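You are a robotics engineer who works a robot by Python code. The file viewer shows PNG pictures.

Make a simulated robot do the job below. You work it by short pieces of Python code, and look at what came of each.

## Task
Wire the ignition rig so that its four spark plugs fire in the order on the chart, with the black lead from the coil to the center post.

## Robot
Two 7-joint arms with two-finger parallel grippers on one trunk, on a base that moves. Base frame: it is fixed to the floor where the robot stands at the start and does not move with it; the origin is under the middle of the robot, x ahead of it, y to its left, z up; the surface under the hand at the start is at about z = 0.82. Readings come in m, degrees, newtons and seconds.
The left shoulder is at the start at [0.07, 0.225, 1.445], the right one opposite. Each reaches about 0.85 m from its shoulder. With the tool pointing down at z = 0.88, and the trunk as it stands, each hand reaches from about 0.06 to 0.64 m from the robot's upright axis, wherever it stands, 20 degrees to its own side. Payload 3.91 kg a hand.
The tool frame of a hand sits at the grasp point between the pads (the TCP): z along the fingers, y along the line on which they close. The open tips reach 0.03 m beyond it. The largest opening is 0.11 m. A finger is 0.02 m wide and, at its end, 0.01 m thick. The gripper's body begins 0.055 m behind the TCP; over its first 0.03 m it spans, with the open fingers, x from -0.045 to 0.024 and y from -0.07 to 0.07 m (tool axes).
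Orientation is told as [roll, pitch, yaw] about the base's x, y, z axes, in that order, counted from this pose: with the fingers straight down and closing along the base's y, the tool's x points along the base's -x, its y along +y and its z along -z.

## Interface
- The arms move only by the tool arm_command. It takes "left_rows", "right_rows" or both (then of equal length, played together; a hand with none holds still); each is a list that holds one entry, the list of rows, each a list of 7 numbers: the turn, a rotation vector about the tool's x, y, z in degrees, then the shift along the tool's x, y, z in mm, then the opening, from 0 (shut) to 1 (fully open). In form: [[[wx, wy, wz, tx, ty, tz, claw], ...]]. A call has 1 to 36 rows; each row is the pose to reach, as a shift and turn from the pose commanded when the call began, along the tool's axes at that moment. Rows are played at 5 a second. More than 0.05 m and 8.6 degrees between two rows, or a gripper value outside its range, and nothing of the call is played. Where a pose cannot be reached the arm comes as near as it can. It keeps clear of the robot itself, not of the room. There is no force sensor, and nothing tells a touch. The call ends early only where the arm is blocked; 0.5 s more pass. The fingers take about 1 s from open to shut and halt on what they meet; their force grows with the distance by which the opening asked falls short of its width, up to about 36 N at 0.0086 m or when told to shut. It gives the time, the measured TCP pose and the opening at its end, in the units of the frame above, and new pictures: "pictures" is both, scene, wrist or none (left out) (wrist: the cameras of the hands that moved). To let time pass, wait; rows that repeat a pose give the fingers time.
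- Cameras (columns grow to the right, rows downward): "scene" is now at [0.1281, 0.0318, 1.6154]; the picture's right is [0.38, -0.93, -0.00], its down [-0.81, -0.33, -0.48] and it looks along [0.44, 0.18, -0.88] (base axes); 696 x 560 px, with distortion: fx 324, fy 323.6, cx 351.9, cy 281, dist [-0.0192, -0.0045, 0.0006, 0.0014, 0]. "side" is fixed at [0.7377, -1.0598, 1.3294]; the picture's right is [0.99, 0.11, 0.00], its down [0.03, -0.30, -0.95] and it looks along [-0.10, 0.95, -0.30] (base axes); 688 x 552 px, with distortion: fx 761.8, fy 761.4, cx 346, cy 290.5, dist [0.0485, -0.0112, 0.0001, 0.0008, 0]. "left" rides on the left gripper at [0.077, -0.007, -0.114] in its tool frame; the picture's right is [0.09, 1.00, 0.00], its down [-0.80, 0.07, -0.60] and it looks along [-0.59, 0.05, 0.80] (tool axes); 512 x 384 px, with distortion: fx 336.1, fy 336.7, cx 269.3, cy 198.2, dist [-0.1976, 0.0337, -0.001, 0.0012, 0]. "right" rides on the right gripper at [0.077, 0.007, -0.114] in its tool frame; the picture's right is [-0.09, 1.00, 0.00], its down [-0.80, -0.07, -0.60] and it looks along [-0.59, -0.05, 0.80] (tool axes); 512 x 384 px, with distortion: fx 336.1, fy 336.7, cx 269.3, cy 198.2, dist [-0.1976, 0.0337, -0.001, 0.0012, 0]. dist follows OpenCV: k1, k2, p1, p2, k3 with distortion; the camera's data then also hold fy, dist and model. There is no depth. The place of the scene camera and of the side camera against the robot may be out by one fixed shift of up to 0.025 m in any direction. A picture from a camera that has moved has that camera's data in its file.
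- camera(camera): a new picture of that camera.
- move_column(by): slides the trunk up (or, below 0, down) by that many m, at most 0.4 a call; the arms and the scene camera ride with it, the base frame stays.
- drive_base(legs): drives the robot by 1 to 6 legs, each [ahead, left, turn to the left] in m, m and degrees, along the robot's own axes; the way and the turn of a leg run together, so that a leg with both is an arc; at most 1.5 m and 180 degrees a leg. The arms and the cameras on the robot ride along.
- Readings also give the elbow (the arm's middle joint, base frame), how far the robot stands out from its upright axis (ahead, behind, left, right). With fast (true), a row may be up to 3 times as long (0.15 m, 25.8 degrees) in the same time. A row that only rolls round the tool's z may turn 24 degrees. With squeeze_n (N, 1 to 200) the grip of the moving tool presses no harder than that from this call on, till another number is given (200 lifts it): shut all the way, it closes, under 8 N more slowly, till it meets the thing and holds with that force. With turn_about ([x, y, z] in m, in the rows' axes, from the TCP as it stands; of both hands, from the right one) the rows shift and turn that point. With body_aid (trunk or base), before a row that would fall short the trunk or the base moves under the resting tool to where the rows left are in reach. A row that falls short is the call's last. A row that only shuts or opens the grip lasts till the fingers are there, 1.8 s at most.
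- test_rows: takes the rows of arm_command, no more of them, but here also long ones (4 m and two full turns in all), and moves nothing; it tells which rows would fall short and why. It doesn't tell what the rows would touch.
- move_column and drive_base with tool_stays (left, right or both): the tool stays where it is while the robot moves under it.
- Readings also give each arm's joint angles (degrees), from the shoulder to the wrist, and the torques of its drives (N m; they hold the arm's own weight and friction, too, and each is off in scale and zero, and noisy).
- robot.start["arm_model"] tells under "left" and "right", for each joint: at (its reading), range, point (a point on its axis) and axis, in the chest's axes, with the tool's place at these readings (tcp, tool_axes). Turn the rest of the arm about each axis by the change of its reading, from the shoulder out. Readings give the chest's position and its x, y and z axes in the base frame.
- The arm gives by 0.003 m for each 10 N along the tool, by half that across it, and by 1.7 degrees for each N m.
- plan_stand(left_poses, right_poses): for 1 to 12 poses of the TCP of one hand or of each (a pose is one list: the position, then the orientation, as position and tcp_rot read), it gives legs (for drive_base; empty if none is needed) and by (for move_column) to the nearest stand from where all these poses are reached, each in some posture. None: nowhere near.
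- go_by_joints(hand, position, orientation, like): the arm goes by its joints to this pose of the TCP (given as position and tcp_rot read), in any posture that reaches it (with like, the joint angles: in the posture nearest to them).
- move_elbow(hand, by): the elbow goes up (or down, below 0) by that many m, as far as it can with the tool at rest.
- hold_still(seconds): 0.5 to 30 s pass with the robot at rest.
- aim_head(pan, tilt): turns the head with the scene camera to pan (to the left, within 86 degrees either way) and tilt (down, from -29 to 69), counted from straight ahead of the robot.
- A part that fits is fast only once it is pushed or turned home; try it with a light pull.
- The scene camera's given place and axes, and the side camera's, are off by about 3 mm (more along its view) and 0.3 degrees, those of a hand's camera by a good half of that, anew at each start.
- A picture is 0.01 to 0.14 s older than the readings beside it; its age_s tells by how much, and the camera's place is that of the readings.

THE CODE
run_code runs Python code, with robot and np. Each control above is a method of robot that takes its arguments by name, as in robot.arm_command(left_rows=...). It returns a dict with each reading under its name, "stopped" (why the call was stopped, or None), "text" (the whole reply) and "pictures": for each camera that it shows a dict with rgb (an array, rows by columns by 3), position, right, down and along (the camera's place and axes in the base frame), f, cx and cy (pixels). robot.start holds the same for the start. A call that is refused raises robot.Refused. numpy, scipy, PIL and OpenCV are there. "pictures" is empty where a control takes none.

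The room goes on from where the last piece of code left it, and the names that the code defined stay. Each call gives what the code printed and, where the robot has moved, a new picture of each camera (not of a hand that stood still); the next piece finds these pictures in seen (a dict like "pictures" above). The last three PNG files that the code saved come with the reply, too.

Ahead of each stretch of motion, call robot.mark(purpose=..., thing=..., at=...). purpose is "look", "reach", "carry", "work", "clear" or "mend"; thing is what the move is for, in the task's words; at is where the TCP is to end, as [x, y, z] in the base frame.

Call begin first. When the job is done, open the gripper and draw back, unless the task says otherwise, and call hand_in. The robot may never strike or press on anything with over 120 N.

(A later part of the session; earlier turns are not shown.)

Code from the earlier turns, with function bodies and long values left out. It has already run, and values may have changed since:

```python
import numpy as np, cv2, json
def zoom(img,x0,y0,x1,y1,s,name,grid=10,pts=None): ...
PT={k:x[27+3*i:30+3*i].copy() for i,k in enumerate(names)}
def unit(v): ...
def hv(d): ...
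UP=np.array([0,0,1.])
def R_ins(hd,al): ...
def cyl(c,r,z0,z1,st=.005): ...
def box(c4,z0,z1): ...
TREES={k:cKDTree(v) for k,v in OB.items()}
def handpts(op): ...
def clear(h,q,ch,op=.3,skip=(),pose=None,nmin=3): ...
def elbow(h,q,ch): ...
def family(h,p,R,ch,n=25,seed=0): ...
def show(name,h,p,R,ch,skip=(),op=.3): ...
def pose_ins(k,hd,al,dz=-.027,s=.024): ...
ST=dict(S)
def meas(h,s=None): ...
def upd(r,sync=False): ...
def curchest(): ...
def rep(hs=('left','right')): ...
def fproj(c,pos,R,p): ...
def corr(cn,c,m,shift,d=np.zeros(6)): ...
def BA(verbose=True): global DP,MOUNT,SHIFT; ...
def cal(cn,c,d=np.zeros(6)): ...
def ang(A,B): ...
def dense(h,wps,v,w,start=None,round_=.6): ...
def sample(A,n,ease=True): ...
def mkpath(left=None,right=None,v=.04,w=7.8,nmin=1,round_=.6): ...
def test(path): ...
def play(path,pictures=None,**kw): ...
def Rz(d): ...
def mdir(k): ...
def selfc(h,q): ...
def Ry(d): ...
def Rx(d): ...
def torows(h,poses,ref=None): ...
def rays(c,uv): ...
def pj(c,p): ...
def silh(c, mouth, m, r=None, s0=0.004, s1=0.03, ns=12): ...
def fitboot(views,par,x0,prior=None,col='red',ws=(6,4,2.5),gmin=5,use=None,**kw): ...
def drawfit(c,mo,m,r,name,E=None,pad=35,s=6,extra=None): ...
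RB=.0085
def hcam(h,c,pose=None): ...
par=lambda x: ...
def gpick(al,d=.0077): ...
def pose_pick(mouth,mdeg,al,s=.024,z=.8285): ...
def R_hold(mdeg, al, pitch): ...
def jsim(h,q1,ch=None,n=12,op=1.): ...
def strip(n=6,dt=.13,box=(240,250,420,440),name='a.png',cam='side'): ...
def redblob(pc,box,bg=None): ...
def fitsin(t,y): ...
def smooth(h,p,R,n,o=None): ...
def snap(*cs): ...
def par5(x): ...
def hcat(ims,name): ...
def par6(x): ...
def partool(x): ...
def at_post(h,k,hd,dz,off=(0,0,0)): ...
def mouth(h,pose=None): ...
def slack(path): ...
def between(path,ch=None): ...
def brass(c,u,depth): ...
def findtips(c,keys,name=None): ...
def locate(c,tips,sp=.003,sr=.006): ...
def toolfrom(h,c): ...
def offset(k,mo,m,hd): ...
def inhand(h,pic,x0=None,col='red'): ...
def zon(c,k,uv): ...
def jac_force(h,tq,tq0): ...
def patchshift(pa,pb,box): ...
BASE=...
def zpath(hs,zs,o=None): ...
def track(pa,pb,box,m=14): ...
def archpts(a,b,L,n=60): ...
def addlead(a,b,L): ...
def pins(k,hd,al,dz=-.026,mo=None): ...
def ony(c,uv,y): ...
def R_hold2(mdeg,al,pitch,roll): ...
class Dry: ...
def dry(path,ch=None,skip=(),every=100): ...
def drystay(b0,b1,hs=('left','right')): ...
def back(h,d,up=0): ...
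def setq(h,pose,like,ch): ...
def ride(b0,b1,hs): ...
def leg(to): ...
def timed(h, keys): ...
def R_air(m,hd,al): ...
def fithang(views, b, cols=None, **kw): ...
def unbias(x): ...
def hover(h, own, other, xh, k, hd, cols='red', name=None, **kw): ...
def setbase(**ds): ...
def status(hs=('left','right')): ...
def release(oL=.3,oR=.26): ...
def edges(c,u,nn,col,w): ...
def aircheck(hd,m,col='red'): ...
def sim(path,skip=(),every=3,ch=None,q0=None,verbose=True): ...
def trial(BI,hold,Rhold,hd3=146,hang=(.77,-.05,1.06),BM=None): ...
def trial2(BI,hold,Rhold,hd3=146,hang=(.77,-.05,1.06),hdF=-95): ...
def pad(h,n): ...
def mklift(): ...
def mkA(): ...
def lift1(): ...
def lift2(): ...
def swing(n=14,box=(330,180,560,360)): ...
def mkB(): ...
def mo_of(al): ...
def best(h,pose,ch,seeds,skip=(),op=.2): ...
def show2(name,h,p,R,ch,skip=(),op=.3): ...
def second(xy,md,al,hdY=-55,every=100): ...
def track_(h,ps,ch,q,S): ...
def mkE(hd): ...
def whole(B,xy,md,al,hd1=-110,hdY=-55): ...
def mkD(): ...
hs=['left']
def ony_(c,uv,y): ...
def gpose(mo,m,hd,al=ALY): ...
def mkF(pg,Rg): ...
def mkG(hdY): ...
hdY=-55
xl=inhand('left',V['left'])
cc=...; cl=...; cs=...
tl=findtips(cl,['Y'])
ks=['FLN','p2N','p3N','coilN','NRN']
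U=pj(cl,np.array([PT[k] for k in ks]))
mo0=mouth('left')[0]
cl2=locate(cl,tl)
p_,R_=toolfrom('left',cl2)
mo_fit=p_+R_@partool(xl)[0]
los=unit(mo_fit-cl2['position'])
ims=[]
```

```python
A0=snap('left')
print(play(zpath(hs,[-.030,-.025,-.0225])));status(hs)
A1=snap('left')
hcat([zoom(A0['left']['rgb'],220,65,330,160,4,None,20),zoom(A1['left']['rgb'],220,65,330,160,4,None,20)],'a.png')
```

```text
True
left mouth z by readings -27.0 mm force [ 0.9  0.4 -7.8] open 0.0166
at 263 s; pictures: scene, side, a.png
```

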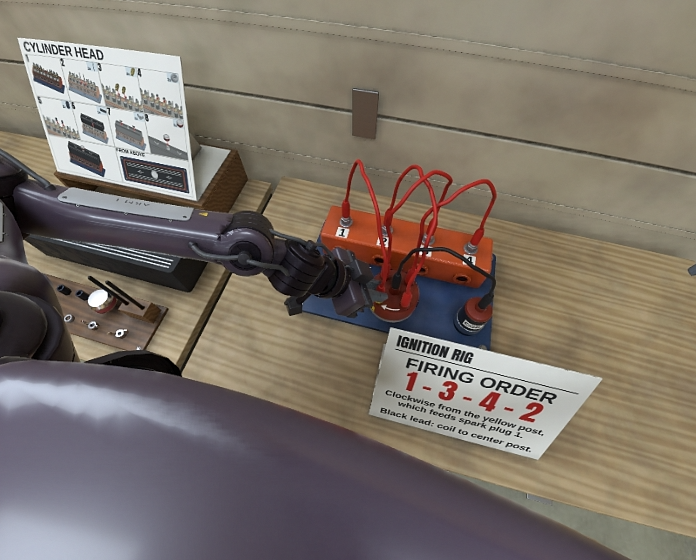

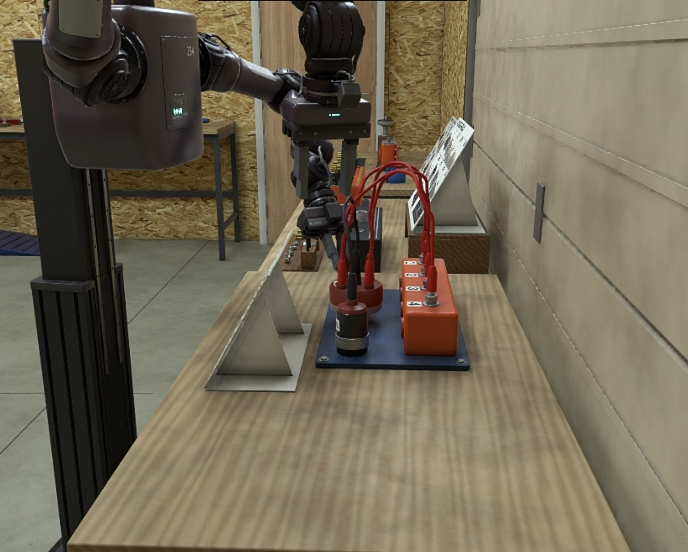

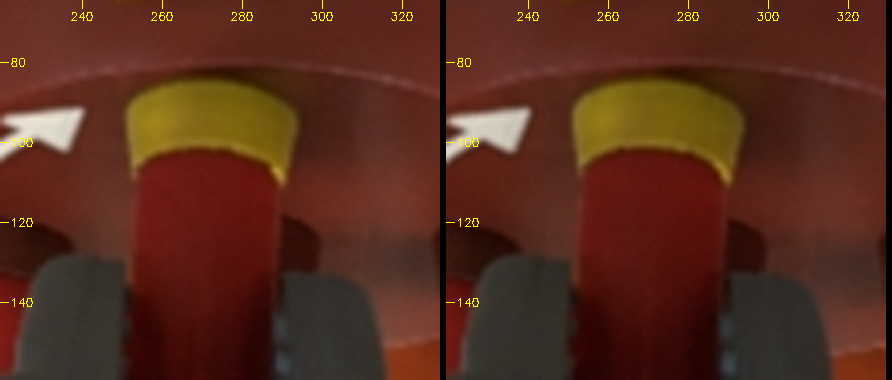

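```python
addlead('Y','p1',.43);TREES.pop('wA',None)
rel={'left':zpath(['left'],[-.0265])['left']+zpath(['left'],[-.0265],.28)['left']}
def mkH(): 
    b=back('left',.06)
    return mkpath(left=[(b[0],b[1],.3),(np.array([.51,.55,1.02]),R_ins(-56,50),.6),(np.array([.52,.64,1.03]),R_ins(-58,52),.8)],v=.03)
with Dry():
    dry(rel,None,('Y','wY'));p=mkH();dry(p,None,('Y','cap'),every=2)
robot.mark(purpose='clear',thing='red lead on the yellow post',at=[.52,.64,1.03])
print(play(rel));print(ST['left_opening'])
if ST['left_opening']>.025:
    p=mkH();t=test(p)
    if 'every row' in t: print(play(p));rep()
```

```text
Y p1 top 1.1402156606530518
   l 1 [0.571 0.416 0.954] [ 60.  66. -99. 125. -19. -23.  71.] e0.000 [0.39 0.82 1.25] [('h:FL', 0.014), ('h:C', 0.017)]
left worst ('h:FL', 0.014, 1) ('a:chart', 0.12, 0) self 0.093 err (0.0, 1)
   l 2 [0.548 0.453 0.996] [ 64.  78. -97. 134. -23. -20.  72.] e0.000 [0.34 0.85 1.29] [('h:wY', 0.034), ('h:FL', 0.057)]
   l 4 [0.528 0.501 1.01 ] [ 64.  91. -97. 139. -25. -12.  68.] e0.000 [0.28 0.87 1.32] [('h:wY', 0.083), ('h:chart', 0.099)]
   l 6 [0.513 0.552 1.02 ] [ 65. 103. -96. 140. -27.  -3.  63.] e0.000 [0.23 0.87 1.34] [('h:wY', 0.133), ('h:chart', 0.141)]
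   l 8 [0.516 0.606 1.026] [ 66. 110. -93. 135. -32.   8.  59.] e0.000 [0.19 0.86 1.36] [('h:table', 0.177), ('a:poster', 0.249)]
   l 10 [0.52 0.64 1.03] [ 66. 112. -92. 131. -35.  14.  56.] e0.000 [0.18 0.86 1.36] [('h:table', 0.18), ('a:poster', 0.23)]
left worst ('h:wY', 0.015, 0) ('a:wY', 0.095, 0) self 0.093 err (0.0, 10)
True
0.03
TEST every row is in reach
True
t 267.2 base [0.1581, 0.3513, -4.7] chest [0.1613, 0.3519, 1.3237]
left [0.5196, 0.6406, 1.0303] [-0.1, -38.0, -57.8] open 0.0915 q [64.8, 112.4, -91.1, 132.2, -34.1, 13.2, 55.7] elbow [0.184, 0.8593, 1.3652] cmd-meas mm [ 0.4 -0.6 -0.3]
right [0.5967, -0.0068, 1.1785] [0.0, -8.3, 119.9] open 0.0546 q [141.9, 50.0, -141.3, 98.5, -77.6, 37.2, 2.7] elbow [0.3277, -0.111, 1.4745] cmd-meas mm [1.1 0.3 0.1]
at 267 s; pictures: scene, left, side
```

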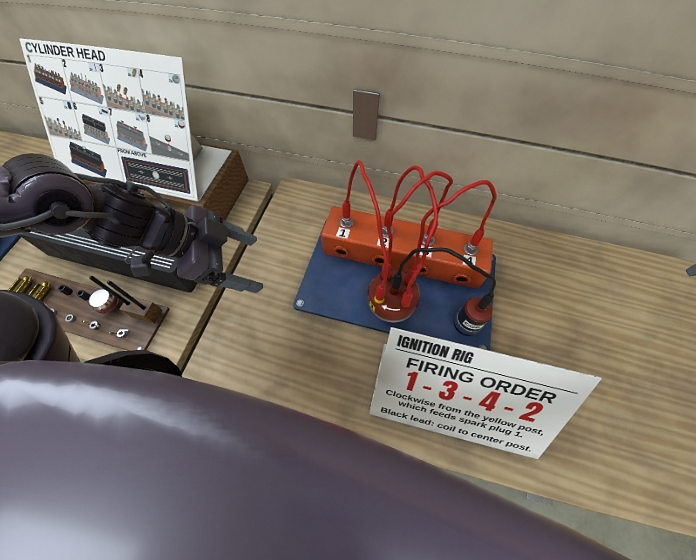

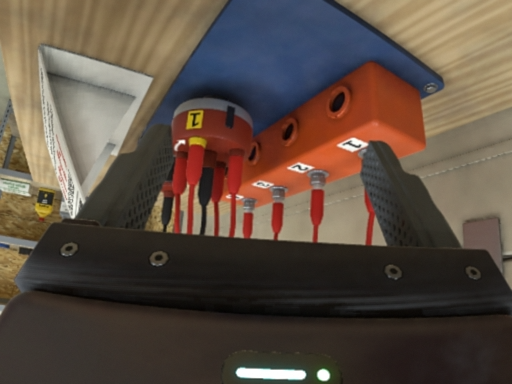

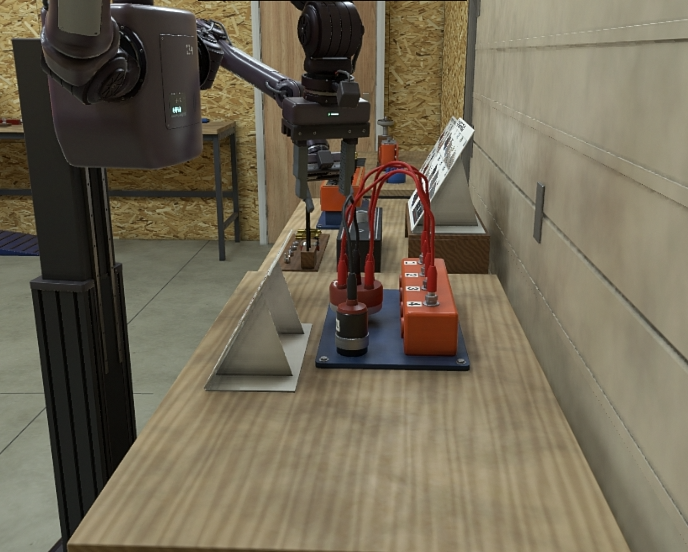

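```python
V=snap('scene','side','left','right');cc=cal('scene',V['scene']);cs=cal('side',V['side']);cl=hcam('left',V['left'])
N=np.array([PT[k+'N'] for k in('Y','FL','FR','NR','C','coil','p1','p2','p3','p4')])
zoom(cc['rgb'],315,150,610,465,3.6,'a.png',0,pj(cc,N))
zoom(cl['rgb'],140,90,400,245,5,'b.png',0,pj(cl,N))
zoom(cs['rgb'],315,150,470,345,5,'c.png',0,pj(cs,N));
```

```text
at 267 s; pictures: a.png, b.png, c.png
```

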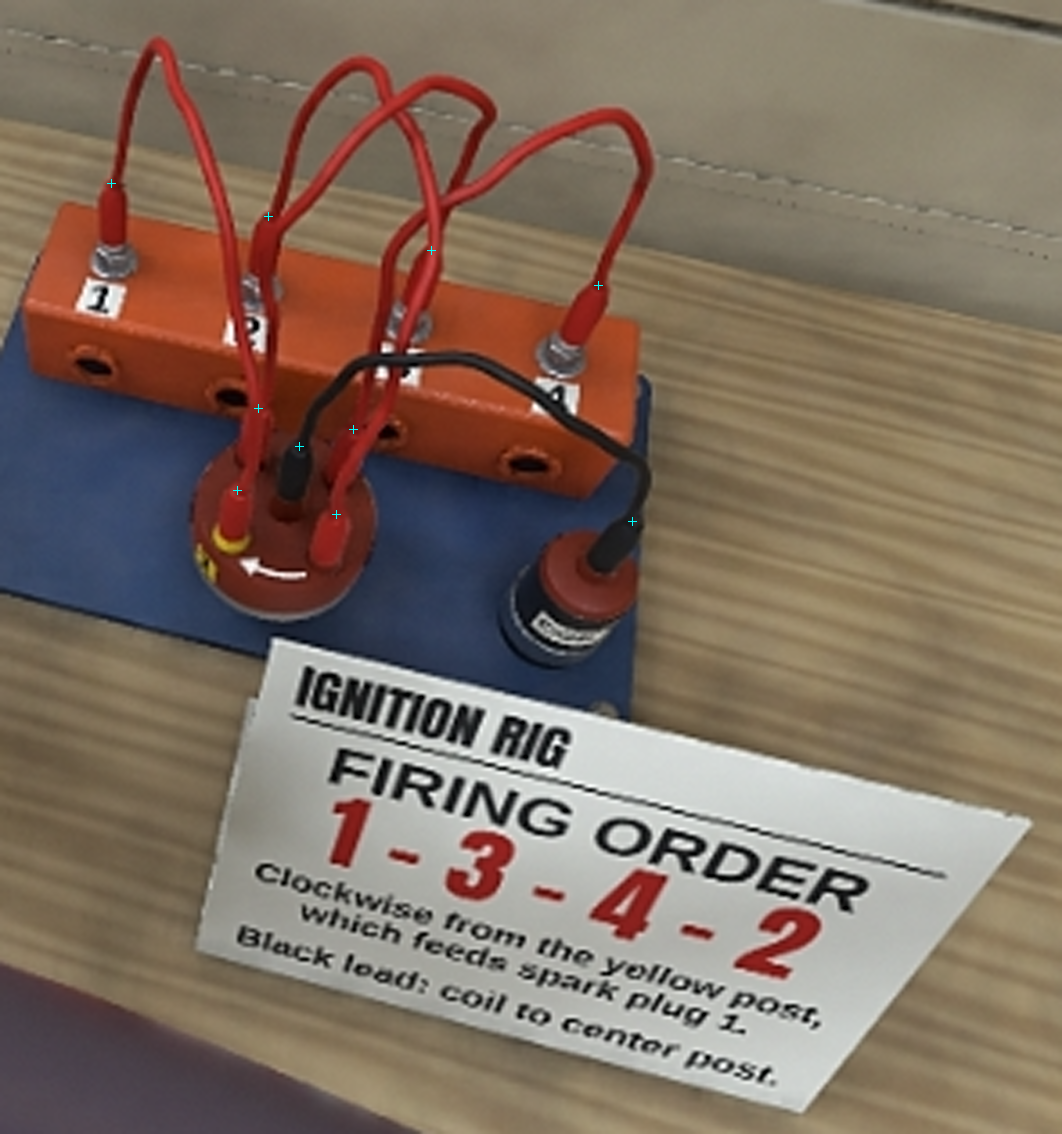

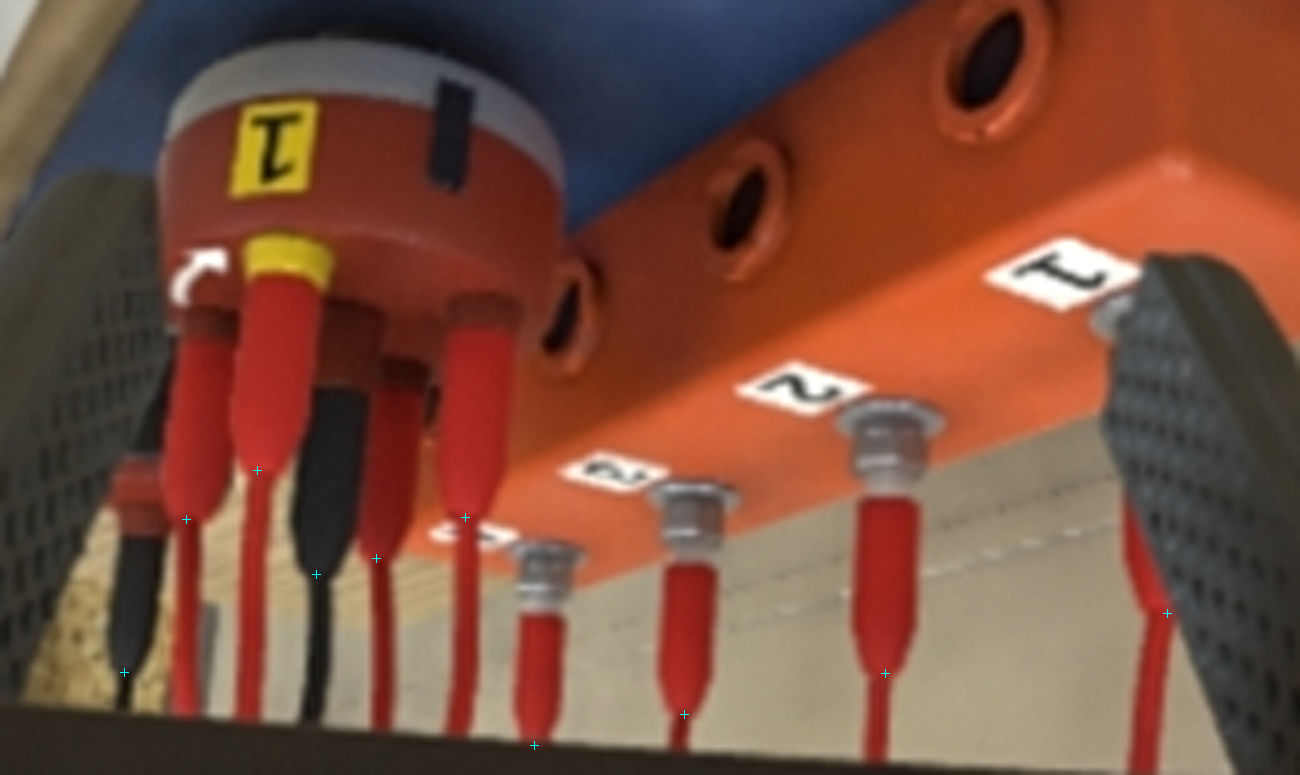

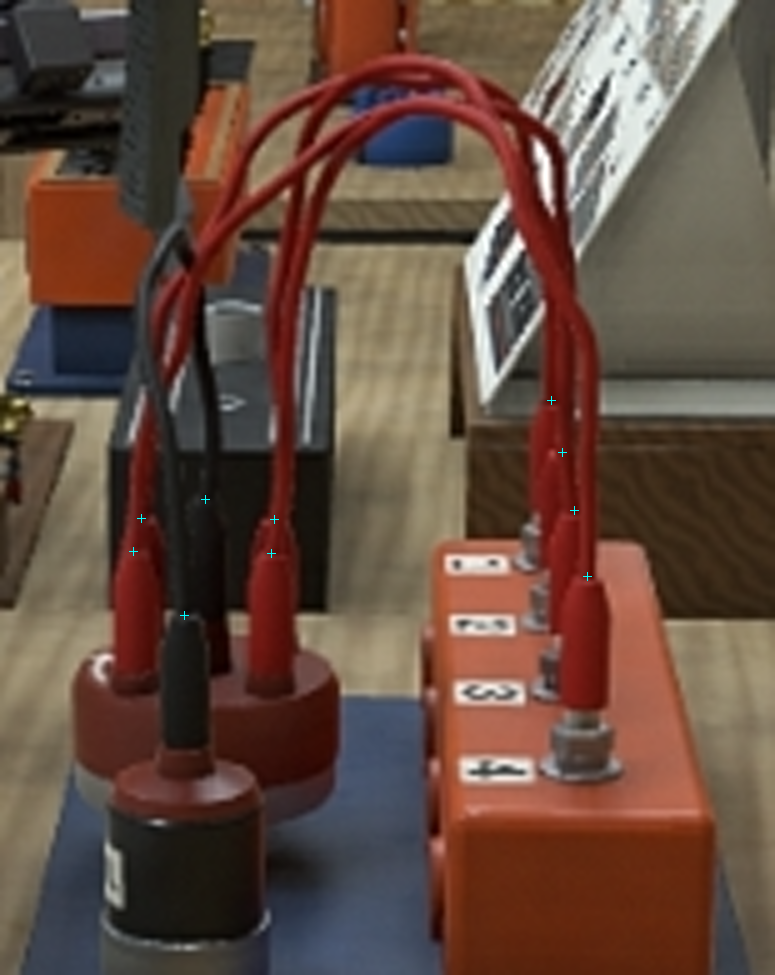

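Request:
hand_in()

```text
Handed in.
```

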